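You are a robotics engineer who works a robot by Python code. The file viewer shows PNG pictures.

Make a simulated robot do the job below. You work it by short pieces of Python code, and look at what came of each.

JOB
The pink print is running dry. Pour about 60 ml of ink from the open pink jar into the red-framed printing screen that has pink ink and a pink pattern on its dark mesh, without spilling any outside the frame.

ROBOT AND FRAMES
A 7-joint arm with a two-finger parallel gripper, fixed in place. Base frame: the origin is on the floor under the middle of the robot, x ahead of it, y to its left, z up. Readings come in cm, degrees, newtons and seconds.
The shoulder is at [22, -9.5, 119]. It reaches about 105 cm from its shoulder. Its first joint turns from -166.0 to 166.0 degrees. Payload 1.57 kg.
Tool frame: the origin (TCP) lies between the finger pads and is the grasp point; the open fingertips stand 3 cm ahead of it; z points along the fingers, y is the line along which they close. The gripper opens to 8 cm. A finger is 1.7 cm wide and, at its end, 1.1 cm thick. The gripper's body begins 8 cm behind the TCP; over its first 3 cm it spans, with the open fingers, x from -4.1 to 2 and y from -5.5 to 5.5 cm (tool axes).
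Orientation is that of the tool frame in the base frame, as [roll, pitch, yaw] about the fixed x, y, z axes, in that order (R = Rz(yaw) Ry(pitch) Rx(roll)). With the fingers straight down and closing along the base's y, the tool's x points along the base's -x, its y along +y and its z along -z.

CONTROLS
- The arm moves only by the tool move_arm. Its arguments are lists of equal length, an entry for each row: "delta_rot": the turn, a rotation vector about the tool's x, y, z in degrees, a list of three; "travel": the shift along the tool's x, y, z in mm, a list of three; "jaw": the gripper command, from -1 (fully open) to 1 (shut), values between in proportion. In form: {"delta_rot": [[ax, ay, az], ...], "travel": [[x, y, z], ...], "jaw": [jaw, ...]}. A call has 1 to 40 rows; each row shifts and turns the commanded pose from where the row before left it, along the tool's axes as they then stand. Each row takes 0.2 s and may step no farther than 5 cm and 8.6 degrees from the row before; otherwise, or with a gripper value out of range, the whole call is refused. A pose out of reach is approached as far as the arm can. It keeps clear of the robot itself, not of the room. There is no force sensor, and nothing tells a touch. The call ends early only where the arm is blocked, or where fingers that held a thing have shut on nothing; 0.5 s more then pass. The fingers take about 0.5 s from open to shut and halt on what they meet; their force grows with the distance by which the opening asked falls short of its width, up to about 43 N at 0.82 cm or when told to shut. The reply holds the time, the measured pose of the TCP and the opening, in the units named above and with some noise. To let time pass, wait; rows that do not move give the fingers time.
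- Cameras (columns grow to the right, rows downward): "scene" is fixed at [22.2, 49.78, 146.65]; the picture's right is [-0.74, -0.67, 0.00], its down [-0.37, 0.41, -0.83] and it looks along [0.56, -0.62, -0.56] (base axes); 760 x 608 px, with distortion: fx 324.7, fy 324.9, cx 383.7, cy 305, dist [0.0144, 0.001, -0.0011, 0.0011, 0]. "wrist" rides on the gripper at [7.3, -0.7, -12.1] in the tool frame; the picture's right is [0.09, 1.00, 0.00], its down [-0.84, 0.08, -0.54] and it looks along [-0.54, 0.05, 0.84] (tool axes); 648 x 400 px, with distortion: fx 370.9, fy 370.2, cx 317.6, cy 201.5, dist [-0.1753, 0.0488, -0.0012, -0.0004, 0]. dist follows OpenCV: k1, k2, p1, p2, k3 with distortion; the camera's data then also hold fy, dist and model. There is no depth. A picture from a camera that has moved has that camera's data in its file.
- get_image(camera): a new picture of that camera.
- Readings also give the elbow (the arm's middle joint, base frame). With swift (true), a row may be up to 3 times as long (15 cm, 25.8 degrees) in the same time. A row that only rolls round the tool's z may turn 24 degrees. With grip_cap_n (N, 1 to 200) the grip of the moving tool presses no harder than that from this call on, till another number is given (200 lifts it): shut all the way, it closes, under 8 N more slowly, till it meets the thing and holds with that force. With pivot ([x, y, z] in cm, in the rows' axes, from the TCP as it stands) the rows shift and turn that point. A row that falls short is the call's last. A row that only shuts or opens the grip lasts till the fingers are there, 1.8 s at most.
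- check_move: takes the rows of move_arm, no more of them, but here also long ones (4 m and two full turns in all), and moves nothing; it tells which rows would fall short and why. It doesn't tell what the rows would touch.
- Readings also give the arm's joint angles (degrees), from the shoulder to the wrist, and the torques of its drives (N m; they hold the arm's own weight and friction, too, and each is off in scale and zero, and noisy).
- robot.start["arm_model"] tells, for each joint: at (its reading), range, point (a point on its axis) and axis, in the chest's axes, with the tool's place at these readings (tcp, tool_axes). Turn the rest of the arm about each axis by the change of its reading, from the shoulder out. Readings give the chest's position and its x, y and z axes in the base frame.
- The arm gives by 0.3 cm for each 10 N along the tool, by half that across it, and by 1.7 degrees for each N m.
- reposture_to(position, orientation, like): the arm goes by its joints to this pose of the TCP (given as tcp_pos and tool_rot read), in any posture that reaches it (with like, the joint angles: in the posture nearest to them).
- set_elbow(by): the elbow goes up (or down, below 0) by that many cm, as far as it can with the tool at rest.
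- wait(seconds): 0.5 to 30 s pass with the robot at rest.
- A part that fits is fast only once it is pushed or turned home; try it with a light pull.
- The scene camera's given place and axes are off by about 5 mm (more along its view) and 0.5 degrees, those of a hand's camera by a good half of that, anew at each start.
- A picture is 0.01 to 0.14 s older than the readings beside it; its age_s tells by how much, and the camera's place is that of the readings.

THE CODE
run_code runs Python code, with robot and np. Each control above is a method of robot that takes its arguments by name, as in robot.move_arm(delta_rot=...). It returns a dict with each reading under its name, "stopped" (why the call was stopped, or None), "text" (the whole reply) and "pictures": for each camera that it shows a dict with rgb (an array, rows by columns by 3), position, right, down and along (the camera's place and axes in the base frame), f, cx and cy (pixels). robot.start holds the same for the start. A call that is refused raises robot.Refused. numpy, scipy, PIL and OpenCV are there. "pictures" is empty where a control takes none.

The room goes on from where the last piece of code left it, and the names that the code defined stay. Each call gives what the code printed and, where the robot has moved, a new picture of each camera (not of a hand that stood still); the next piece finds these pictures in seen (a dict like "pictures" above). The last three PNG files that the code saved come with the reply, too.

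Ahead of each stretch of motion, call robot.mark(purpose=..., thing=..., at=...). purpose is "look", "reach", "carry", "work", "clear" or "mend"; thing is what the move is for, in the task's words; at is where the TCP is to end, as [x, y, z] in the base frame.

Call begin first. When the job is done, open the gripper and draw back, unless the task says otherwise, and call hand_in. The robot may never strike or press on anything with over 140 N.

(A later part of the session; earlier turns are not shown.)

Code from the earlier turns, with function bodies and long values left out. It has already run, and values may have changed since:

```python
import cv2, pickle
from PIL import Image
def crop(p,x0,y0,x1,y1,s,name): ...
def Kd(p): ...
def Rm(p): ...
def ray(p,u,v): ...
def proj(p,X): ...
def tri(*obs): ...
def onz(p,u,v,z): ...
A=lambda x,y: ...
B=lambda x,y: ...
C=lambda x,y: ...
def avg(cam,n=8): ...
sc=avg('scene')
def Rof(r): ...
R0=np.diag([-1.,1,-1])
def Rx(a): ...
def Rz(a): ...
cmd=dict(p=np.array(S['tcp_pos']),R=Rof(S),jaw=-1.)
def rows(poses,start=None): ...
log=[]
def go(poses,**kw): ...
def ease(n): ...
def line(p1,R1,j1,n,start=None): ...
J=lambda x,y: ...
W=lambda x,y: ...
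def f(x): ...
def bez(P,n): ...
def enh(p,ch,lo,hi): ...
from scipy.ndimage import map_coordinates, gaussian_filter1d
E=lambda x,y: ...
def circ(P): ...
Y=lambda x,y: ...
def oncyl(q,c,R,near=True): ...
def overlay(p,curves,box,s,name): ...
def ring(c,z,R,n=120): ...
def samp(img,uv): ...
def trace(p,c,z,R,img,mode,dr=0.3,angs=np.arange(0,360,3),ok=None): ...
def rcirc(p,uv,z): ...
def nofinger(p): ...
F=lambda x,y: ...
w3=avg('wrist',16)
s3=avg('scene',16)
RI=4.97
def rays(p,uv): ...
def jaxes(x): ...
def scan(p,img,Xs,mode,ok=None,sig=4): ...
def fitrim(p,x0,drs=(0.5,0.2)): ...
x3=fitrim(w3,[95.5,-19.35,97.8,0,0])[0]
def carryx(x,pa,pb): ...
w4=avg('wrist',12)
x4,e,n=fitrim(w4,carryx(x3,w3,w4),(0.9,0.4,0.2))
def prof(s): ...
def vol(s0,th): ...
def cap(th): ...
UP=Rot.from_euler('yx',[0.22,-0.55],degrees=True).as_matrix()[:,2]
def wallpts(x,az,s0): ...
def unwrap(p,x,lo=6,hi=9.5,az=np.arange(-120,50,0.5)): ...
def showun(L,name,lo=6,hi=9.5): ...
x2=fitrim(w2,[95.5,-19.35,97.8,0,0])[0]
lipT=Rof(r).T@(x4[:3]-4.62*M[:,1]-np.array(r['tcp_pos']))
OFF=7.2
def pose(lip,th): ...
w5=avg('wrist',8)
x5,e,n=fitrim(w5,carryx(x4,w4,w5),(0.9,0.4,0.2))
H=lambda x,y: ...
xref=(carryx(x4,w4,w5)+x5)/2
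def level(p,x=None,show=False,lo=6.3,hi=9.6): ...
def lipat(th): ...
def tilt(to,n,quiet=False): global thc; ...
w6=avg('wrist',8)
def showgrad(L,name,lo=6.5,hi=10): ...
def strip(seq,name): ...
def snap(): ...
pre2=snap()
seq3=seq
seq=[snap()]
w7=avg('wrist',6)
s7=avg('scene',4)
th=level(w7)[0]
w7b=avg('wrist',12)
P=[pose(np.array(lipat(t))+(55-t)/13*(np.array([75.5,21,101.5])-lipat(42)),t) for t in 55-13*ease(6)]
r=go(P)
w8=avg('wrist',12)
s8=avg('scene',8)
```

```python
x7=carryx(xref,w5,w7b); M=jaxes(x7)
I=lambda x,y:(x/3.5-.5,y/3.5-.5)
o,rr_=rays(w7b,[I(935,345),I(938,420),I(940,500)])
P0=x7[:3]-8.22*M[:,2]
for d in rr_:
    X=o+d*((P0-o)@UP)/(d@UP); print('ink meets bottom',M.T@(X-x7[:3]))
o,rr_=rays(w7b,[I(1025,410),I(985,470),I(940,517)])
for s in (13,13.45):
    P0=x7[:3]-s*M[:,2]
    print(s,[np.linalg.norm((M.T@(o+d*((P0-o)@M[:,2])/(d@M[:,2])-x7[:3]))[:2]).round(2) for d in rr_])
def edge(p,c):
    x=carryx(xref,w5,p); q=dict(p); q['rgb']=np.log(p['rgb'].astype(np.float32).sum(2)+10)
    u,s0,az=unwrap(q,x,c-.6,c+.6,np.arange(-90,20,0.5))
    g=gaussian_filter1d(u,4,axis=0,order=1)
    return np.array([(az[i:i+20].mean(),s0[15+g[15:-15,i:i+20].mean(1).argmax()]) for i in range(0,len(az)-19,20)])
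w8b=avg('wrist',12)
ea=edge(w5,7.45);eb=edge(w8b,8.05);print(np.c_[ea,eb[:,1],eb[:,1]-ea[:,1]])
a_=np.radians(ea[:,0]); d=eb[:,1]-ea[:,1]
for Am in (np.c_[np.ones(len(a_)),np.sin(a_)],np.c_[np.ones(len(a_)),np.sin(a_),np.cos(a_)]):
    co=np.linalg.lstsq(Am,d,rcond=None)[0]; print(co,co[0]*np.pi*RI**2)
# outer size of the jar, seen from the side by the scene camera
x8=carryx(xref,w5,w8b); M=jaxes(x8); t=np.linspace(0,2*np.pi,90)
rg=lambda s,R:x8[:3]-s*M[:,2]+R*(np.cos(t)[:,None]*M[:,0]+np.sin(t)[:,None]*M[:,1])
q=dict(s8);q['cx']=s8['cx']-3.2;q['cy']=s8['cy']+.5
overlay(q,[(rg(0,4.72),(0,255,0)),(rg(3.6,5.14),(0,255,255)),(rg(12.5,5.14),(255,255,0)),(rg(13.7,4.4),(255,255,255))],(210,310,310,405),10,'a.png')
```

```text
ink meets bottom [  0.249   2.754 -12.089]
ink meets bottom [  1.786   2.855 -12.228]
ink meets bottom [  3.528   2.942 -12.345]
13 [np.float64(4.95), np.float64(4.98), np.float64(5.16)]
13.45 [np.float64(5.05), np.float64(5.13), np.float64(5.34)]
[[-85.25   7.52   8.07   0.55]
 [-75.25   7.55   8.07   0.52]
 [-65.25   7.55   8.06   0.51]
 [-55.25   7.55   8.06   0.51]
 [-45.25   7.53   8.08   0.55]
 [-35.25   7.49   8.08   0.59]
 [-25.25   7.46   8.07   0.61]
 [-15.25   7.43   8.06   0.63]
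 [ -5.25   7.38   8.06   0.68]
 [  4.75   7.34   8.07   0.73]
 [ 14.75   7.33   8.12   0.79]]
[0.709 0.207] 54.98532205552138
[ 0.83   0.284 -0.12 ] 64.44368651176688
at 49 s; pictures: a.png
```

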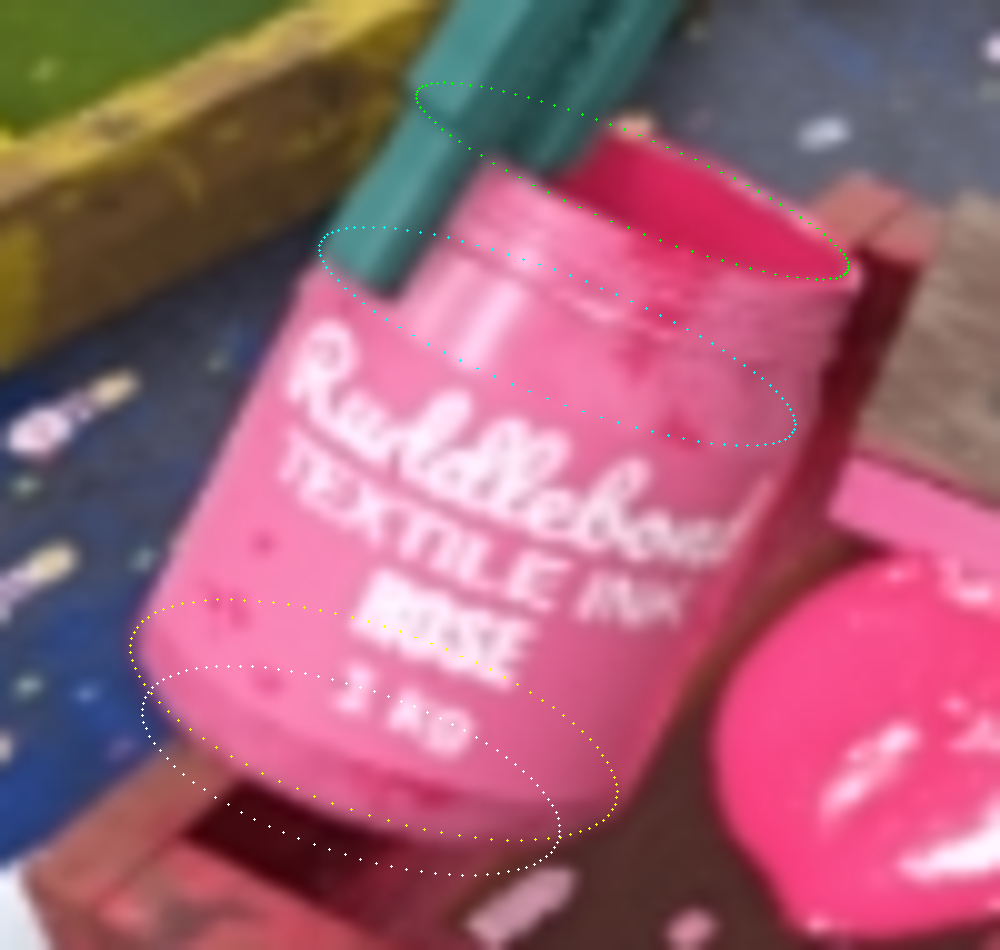

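```python
print('slip check',fitrim(w8b,carryx(x5,w5,w8b),(0.4,0.2))[0]-carryx(x5,w5,w8b))
r4=log[3]; cT=Rof(r4).T@(x4[:3]-np.array(r4['tcp_pos']))
Rp=Rx(7.1)@R0; pp=x2[:3]-Rp@cT+np.array([0.12,0,-0.15]); print(r4['tcp_pos'],cT,pp)
lipE=pp+Rp@lipT; lipS=cmd['p']+cmd['R']@lipT
n=34
Lr=bez([lipS,lipS+[0.5,-1,7],[79,13,110.5],lipE+[-1,2,10.5],lipE+[0,0,6.5],lipE],n)
u=np.clip(np.arange(1,n+1)/n/0.5,0,1); TH=42+(7.1-OFF-42)*u*u*(3-2*u)
back=[pose(l,t) for l,t in zip(Lr,TH)]
cl=np.array([l+Rx(t)@np.array([0,-0.3,-13.6]) for l,t in zip(Lr,TH)])
over=cl[(cl[:,1]>-6)&(cl[:,1]<18)]; print('lowest over squeegee',over[:,2].min(),'lowest over frame',cl[cl[:,1]>-6][:,2].min(), cl[-8:].round(1))
R_=rows(back); print(np.linalg.norm(R_['travel'],axis=1).max(),np.linalg.norm(R_['delta_rot'],axis=1).max())
assert over[:,2].min()>92.5 and cl[cl[:,1]>-6][:,2].min()>90.8 and abs(pp[2]-97.5)<0.4
robot.mark(purpose='carry',thing='open pink jar',at=pp.round(1).tolist())
r=go(back)
w9=avg('wrist',12); s9=avg('scene',8)
x9=fitrim(w9,carryx(x4,w4,w9),(0.5,0.2))[0]; print(x9,x2)
showun([(w3,x3),(w9,x9)],'a.png')
crop(s9,325,225,390,310,10,'c.png')
```

```text
slip check [-0.001  0.002  0.007 -0.066  0.067]
[95.06, -14.43, 101.93] [-0.2   -4.25  -0.968] [ 95.449 -15.052  97.143]
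lowest over squeegee 93.8474794921114 lowest over frame 91.21643860249289 [[ 95.4 -23.7  87.3]
 [ 95.5 -24.   86.6]
 [ 95.6 -24.2  85.9]
 [ 95.6 -24.3  85.2]
 [ 95.7 -24.3  84.7]
 [ 95.7 -24.3  84.4]
 [ 95.7 -24.3  84.1]
 [ 95.7 -24.3  84. ]]
37.5434977193122 3.7104
time_s: 55.9
tcp_pos: [95.4, -15.18, 97.52]
tool_rot: [173.0, 0.0, -179.9]
opening: 0.49
joint angles: [10.6, 59.3, 8.2, 64.4, -18.5, 67.3, -24.7]
joint torques: [1.41, -38.19, 1.5, -13.19, -0.02, -0.15, 0.08]
elbow: [60.82, -16.02, 137.69]
joints allow a turn about the tool's z of: [270.0, -160.0]
chest position: [22.14, -0.13, 119.02]
chest axes: [[1.0, 0.0, -0.0012], [0.0, 1.0, 0.0008], [0.0012, -0.0008, 1.0]]
[ 95.5   -19.551  97.834  -0.721   0.252] [ 95.529 -19.389  97.728  -0.601   0.251]
dark [(-115, 7.5), (-105, 7.58), (-95, 7.53), (-85, 7.55), (-75, 7.59), (-65, 7.12), (-55, 7.17), (-45, 7.18), (-35, 7.16), (-25, 7.16), (-15, 7.17), (-5, 7.14), (5, 7.18), (15, 7.18), (25, 7.19), (35, 8.03), (45, 7.76)]
dark [(-115, 7.83), (-105, 7.87), (-95, 7.69), (-85, 7.88), (-75, 7.31), (-65, 7.39), (-55, 7.51), (-45, 7.6), (-35, 7.65), (-25, 7.7), (-15, 7.76), (-5, 7.92), (5, 8.03), (15, 8.08), (25, 8.15), (35, 8.13), (45, 7.67)]
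at 56 s; pictures: scene, wrist, a.png, c.png
```

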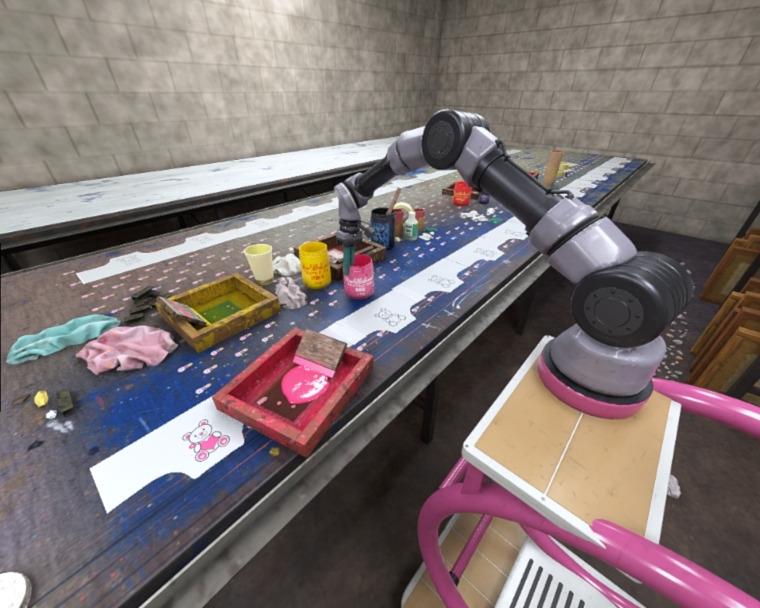

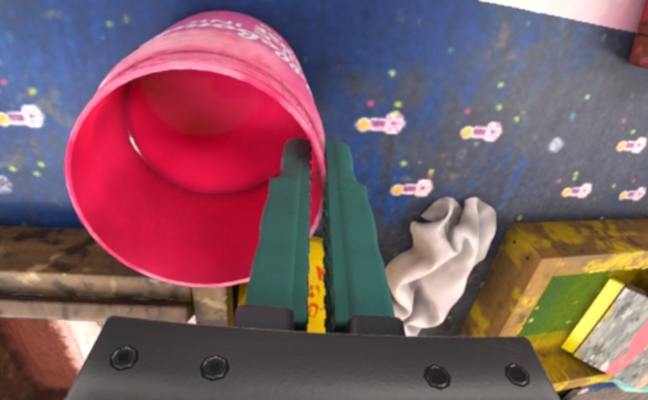

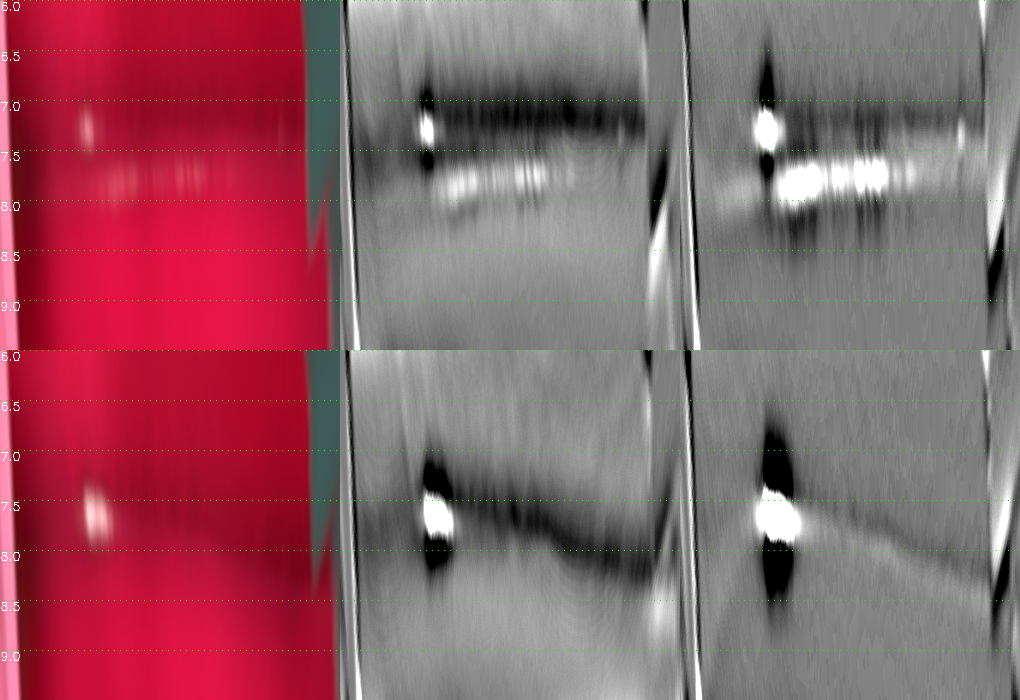

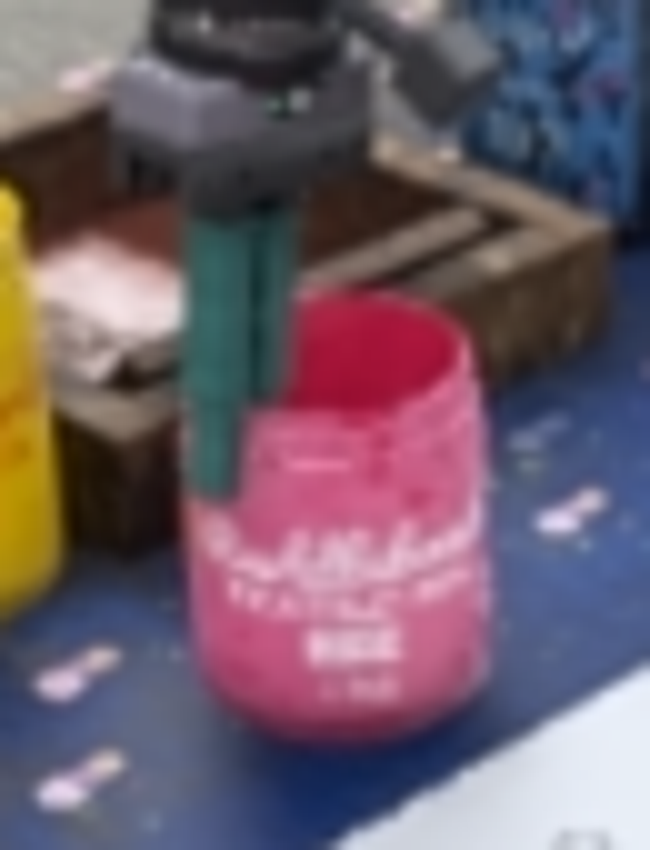

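```python
def cr(p,b,s): return np.array(Image.fromarray(p['rgb']).crop(b).resize((int((b[2]-b[0])*s),int((b[3]-b[1])*s)),Image.BICUBIC))
Image.fromarray(np.vstack([cr(p,(440,0,648,70),5) for p in (w3,w9,seen['wrist'])])).save('a.png')
Image.fromarray(np.vstack([cr(p,(160,290,440,480),4) for p in (s3,s9)])).save('b.png')
a=s3['rgb'].astype(float);b=s9['rgb'].astype(float); g=np.median(a[300:600,:400]/(b[300:600,:400]+1e-3),axis=(0,1))
crop(np.clip(128+4*(b*g-a),0,255).astype(np.uint8),60,220,480,540,3,'c.png')
print(w3['rgb'][3,520:640:20],w9['rgb'][3,520:640:20])
```

```text
[[253 251 247]
 [254 251 245]
 [252 251 244]
 [253 250 244]
 [252 249 243]
 [237 233 228]] [[253 249 242]
 [252 249 242]
 [251 241 236]
 [250 235 231]
 [243 208 209]
 [212 157 169]]
at 56 s; pictures: a.png, b.png, c.png
```

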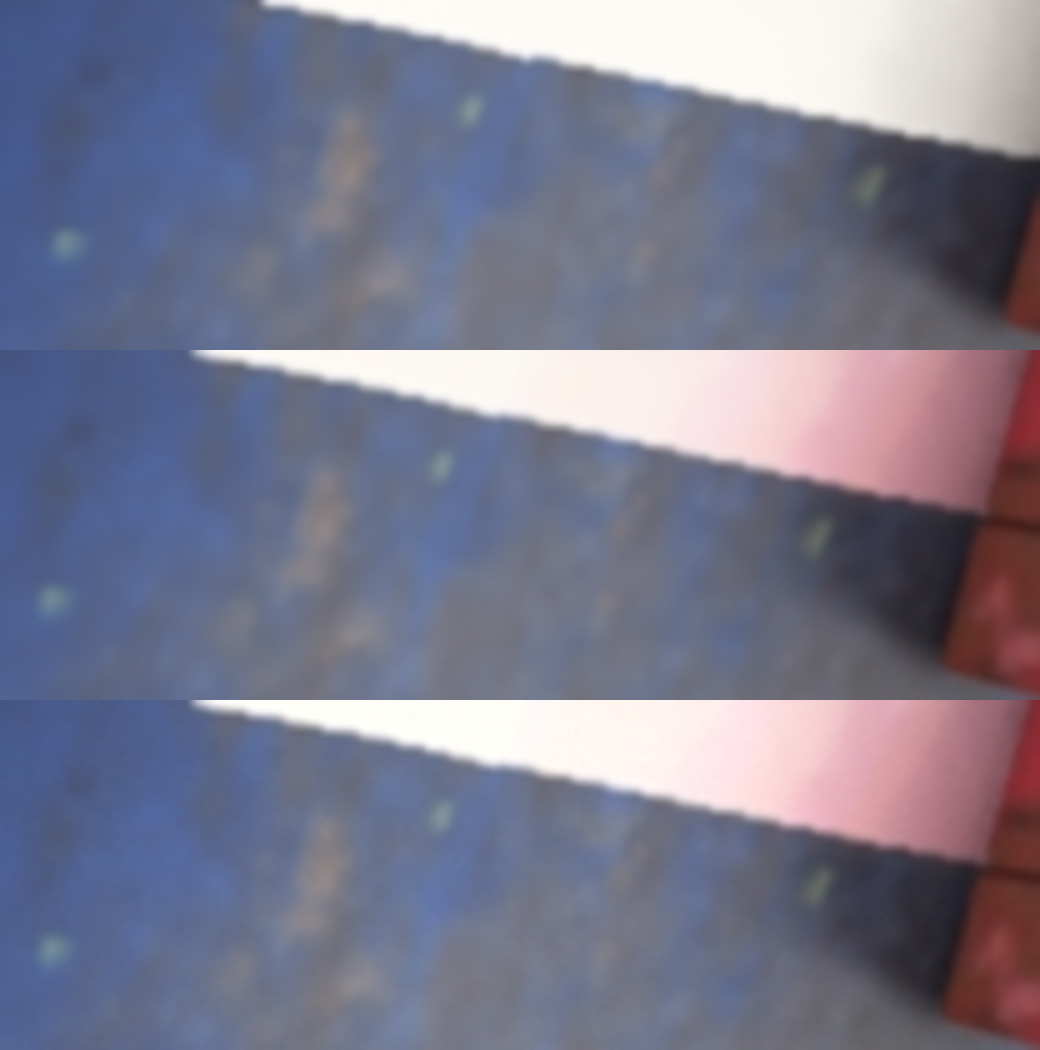

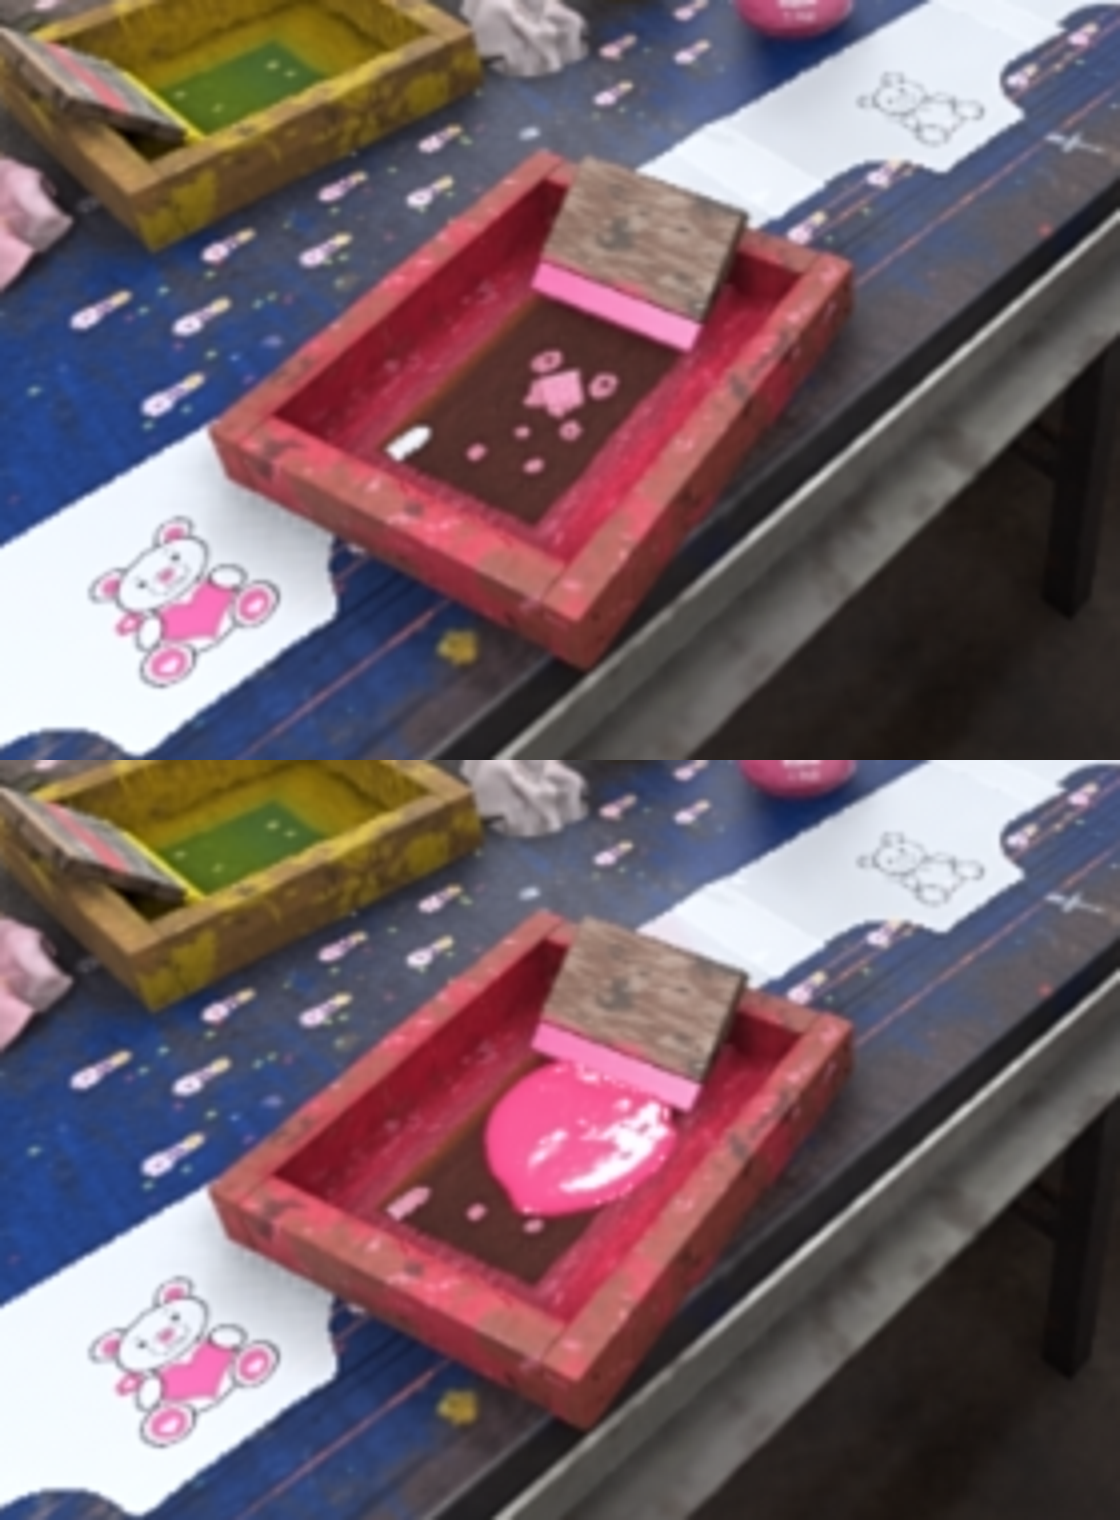

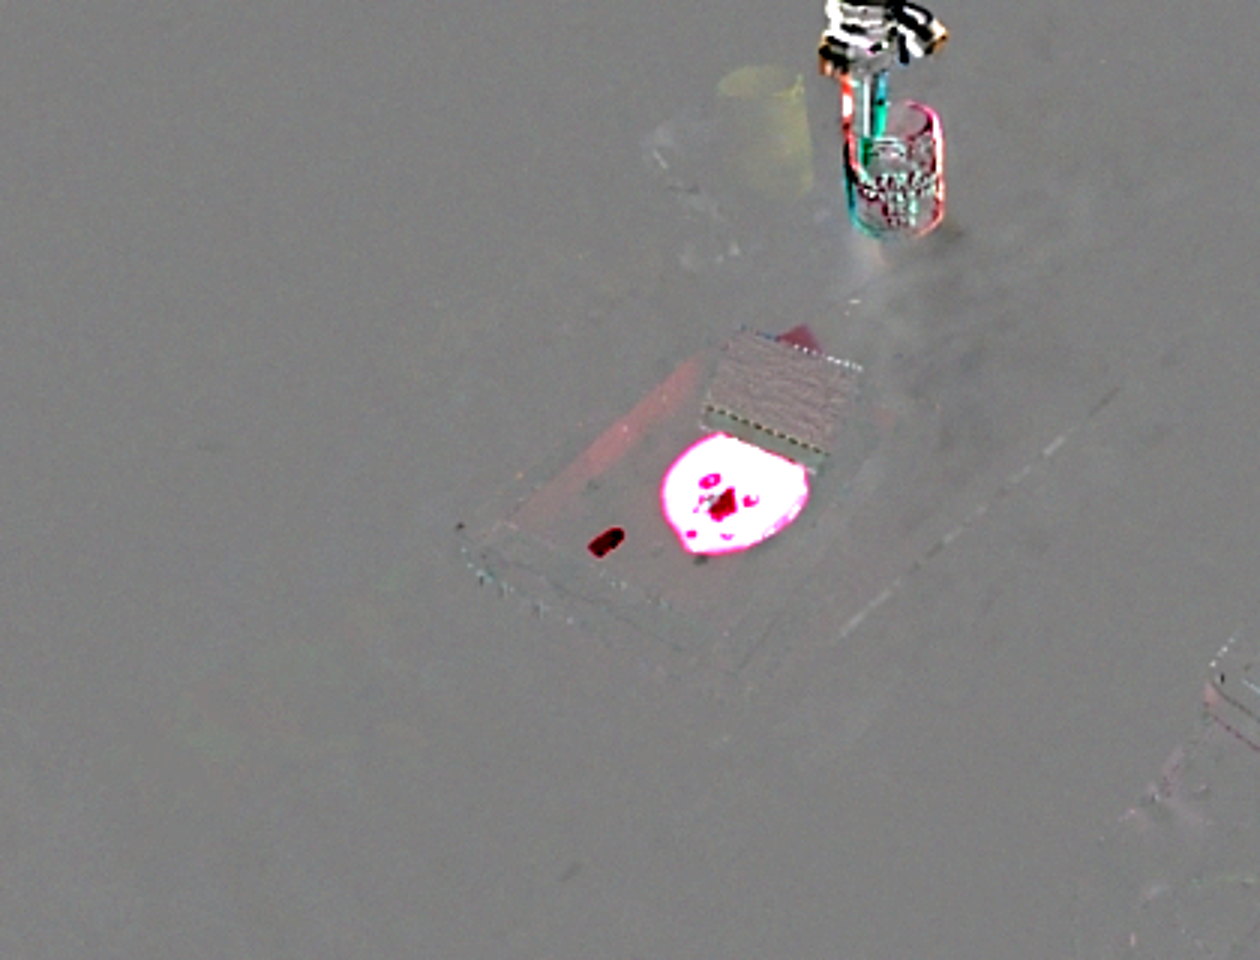

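```python
from scipy.ndimage import binary_fill_holes,label
def pool(p):
    gx,gy=np.meshgrid(np.arange(64,88,0.05),np.arange(10,34,0.05)); uv=proj(p,np.c_[gx.ravel(),gy.ravel(),np.full(gx.size,84.5)]).reshape(*gx.shape,2).astype(np.float32)
    im=cv2.remap(p['rgb'],uv[...,0].copy(),uv[...,1].copy(),cv2.INTER_CUBIC); i0=cv2.remap(s3['rgb'],uv[...,0].copy(),uv[...,1].copy(),cv2.INTER_CUBIC)
    m=binary_fill_holes(im[...,0].astype(int)-i0[...,0]>65); l,n=label(m); return np.bincount(l.ravel())[1:].max()*0.0025,im
out=[pool(p) for p in (seq3[2][1],seq[0][1],seq[1][1],s7,s8,s9,avg('scene',6))]; print([round(a,1) for a,_ in out])
Image.fromarray(np.hstack([im for _,im in (out[3],out[4],out[6])])).save('a.png')
```

```text
[np.float64(90.7), np.float64(103.3), np.float64(108.1), np.float64(109.2), np.float64(109.4), np.float64(110.5), np.float64(110.5)]
at 56 s; pictures: a.png
```

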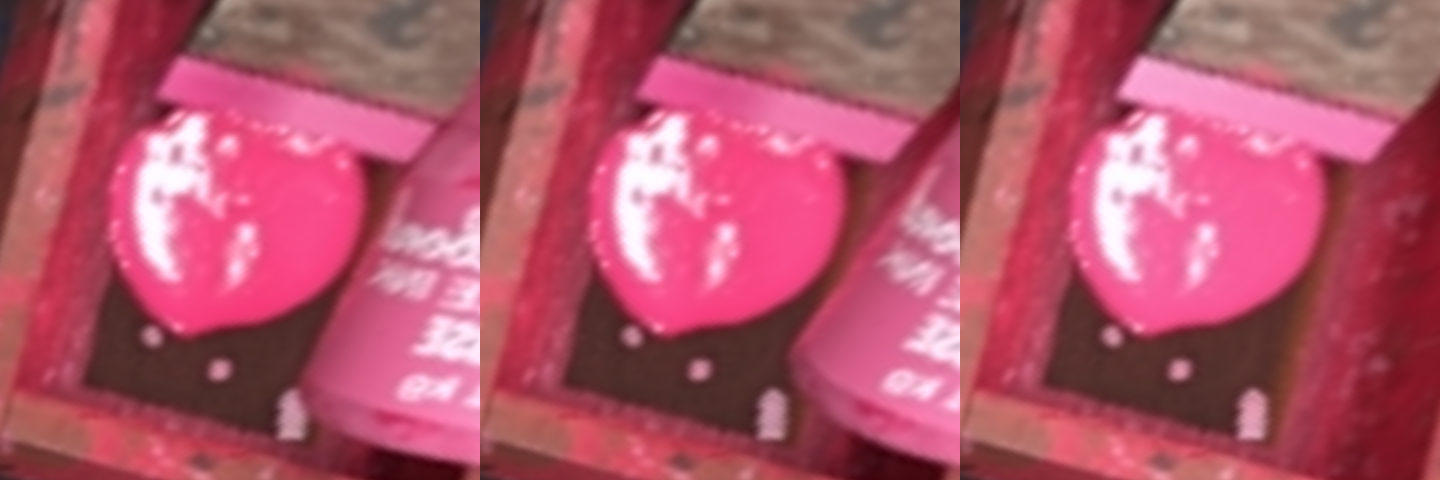

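```python
end=np.array([78,-16,116.])
robot.mark(purpose='clear',thing='open pink jar',at=end.tolist())
p0=cmd['p'].copy(); Ra=cmd['R']
n=14
pts=bez([p0,p0+[0,-0.3,9],p0+[0,-0.5,16],end],n); ln=line(end,R0,0.1,n,(p0,Ra,0.1))
r=go([(p0,Ra,0.1)]+[(p,l[1],0.1) for p,l in zip(pts,ln)])
w10=avg('wrist',8); s10=avg('scene',8)
print(pool(s10)[0])
crop(w10,0,0,648,400,2,'a.png')
crop(s10,160,190,440,480,4,'b.png')
a=sc['rgb'].astype(float);b=s10['rgb'].astype(float); g=np.median(a[300:600,:400]/(b[300:600,:400]+1e-3),axis=(0,1))
crop(np.clip(128+3*(b*g-a),0,255).astype(np.uint8),60,190,480,540,2.5,'c.png')
```

```text
time_s: 59.9
tcp_pos: [78.02, -15.95, 116.31]
tool_rot: [-179.8, 0.3, -180.0]
opening: 3.61
joint angles: [10.0, 24.7, 4.8, 98.9, -20.6, 65.9, -22.2]
joint torques: [0.36, -23.84, 0.23, -13.71, -0.02, 0.06, 0.09]
elbow: [43.61, -12.98, 156.58]
joints allow a turn about the tool's z of: [310.0, -170.0]
chest position: [22.1, -0.12, 119.02]
chest axes: [[1.0, 0.0, -0.0009], [0.0, 1.0, 0.0007], [0.0009, -0.0007, 1.0]]
110.50750000000001
at 60 s; pictures: scene, wrist, a.png, b.png, c.png
```

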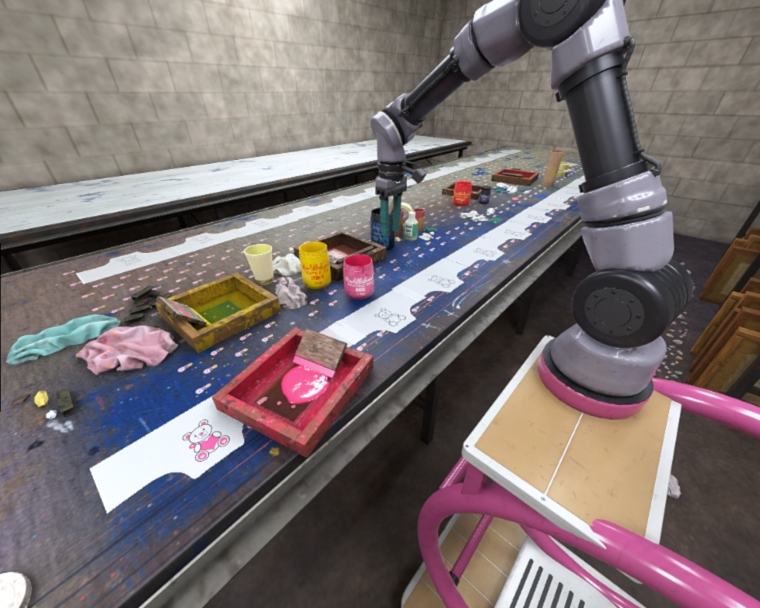

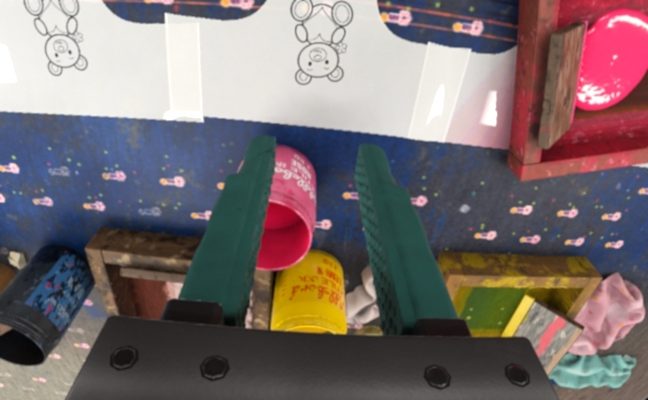

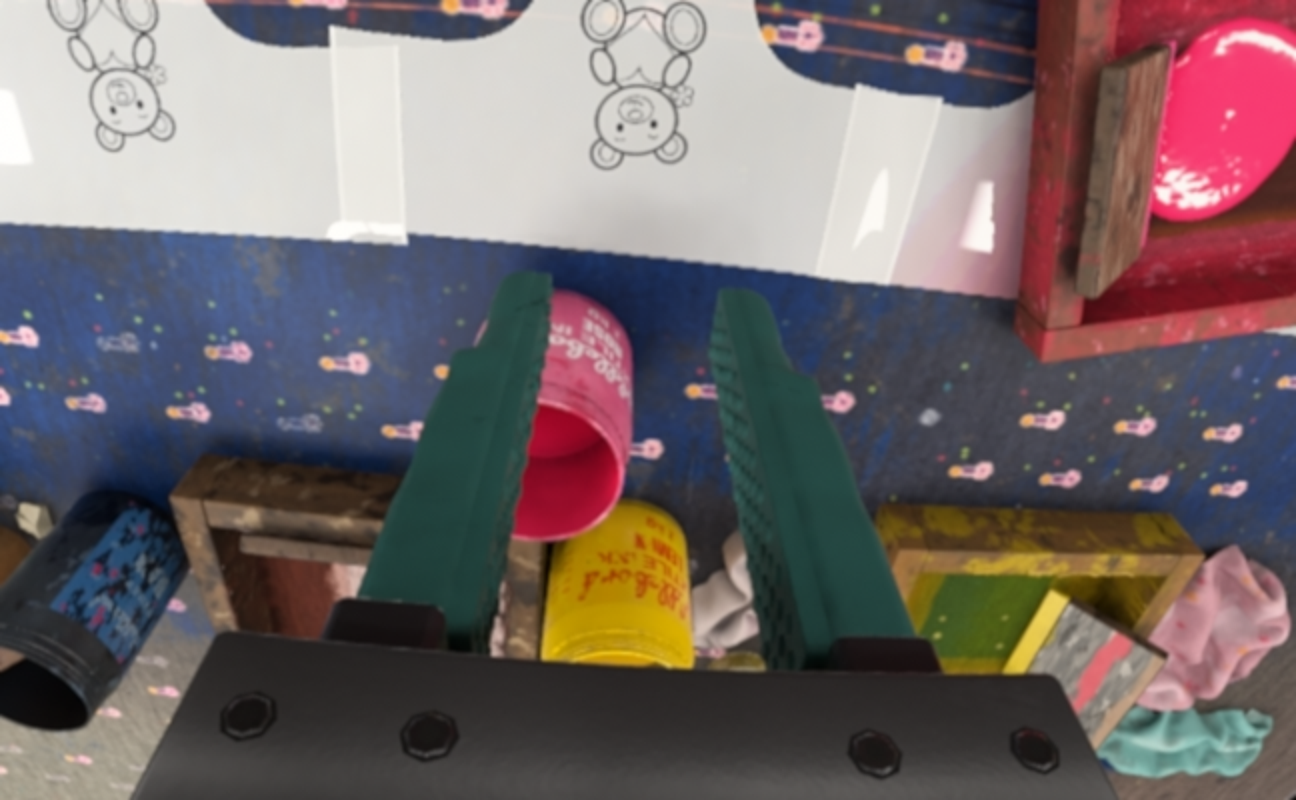

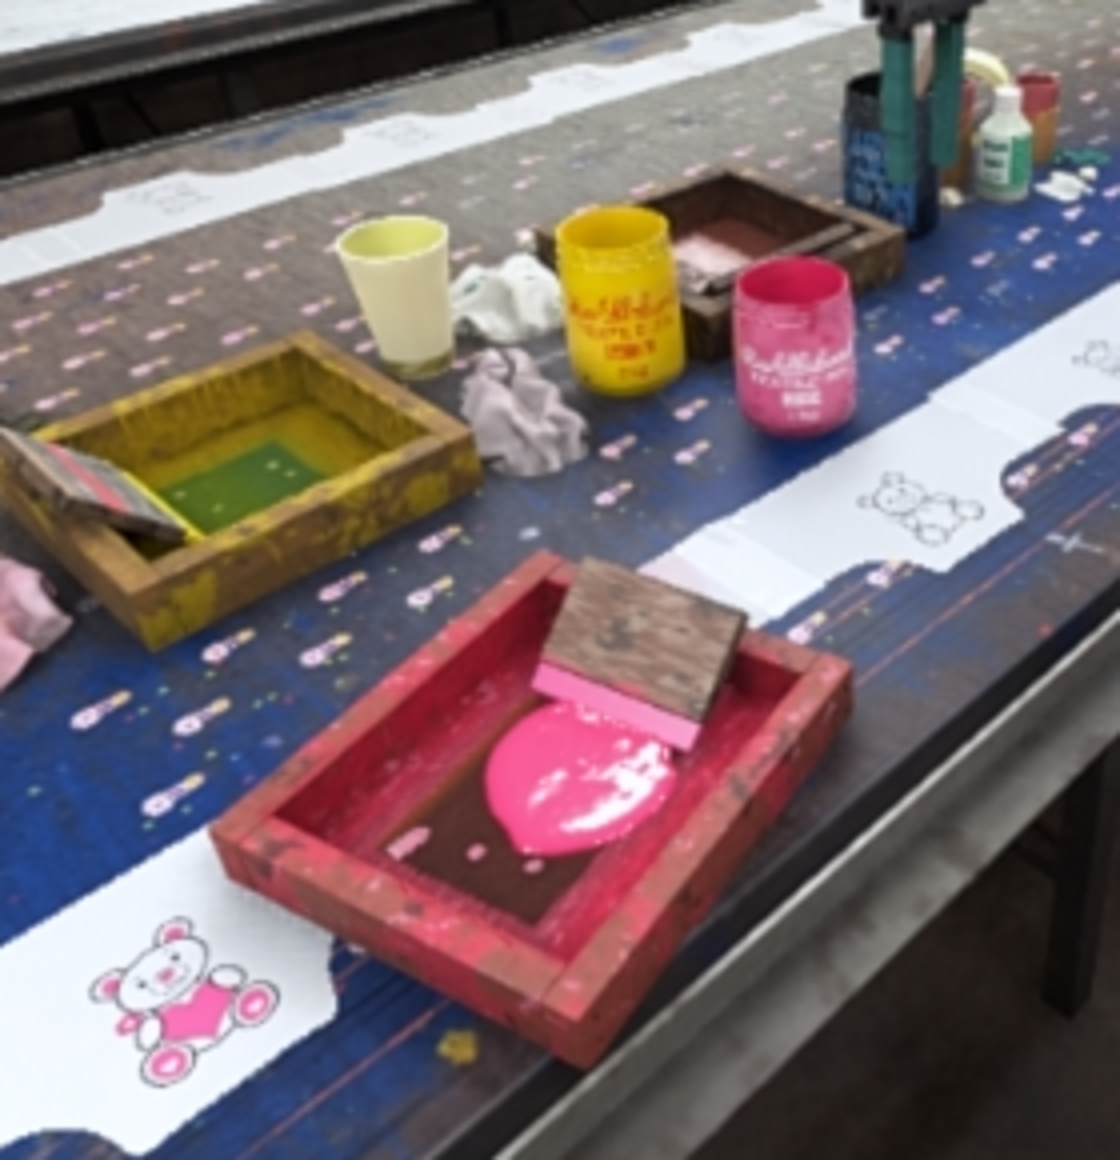

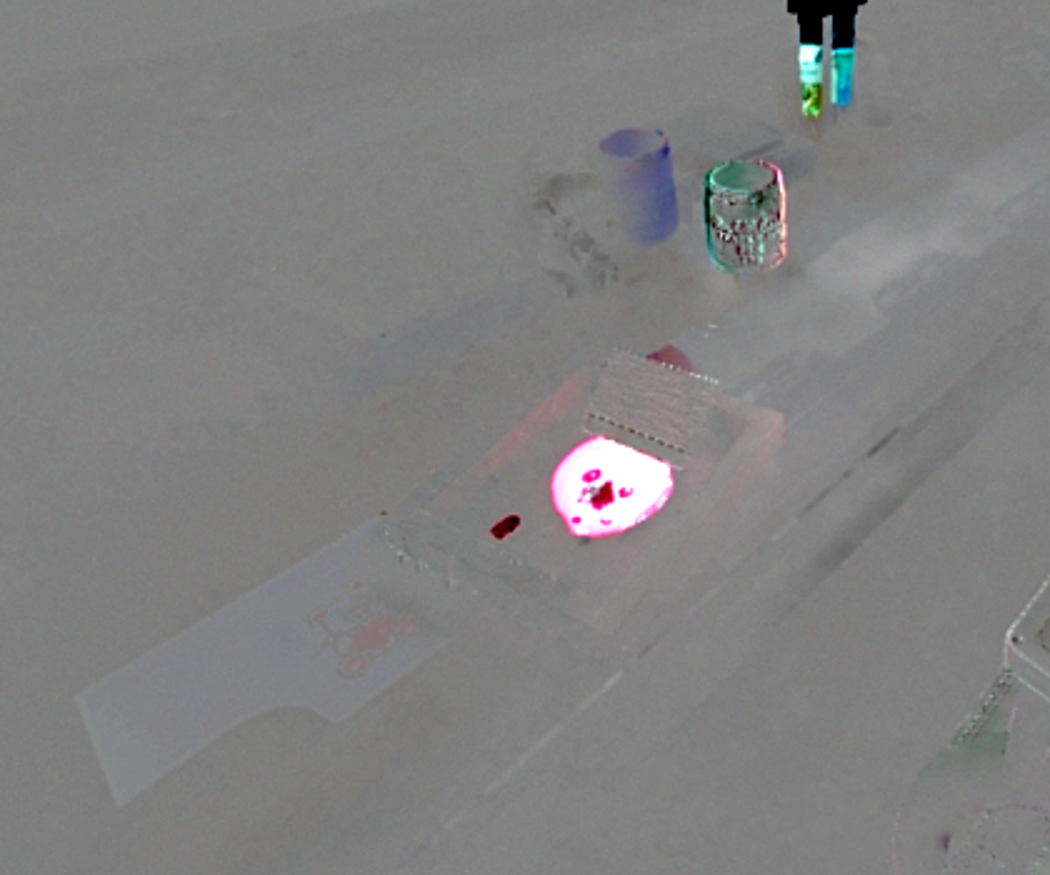

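Request:
hand_in()

```text
Handed in.
```

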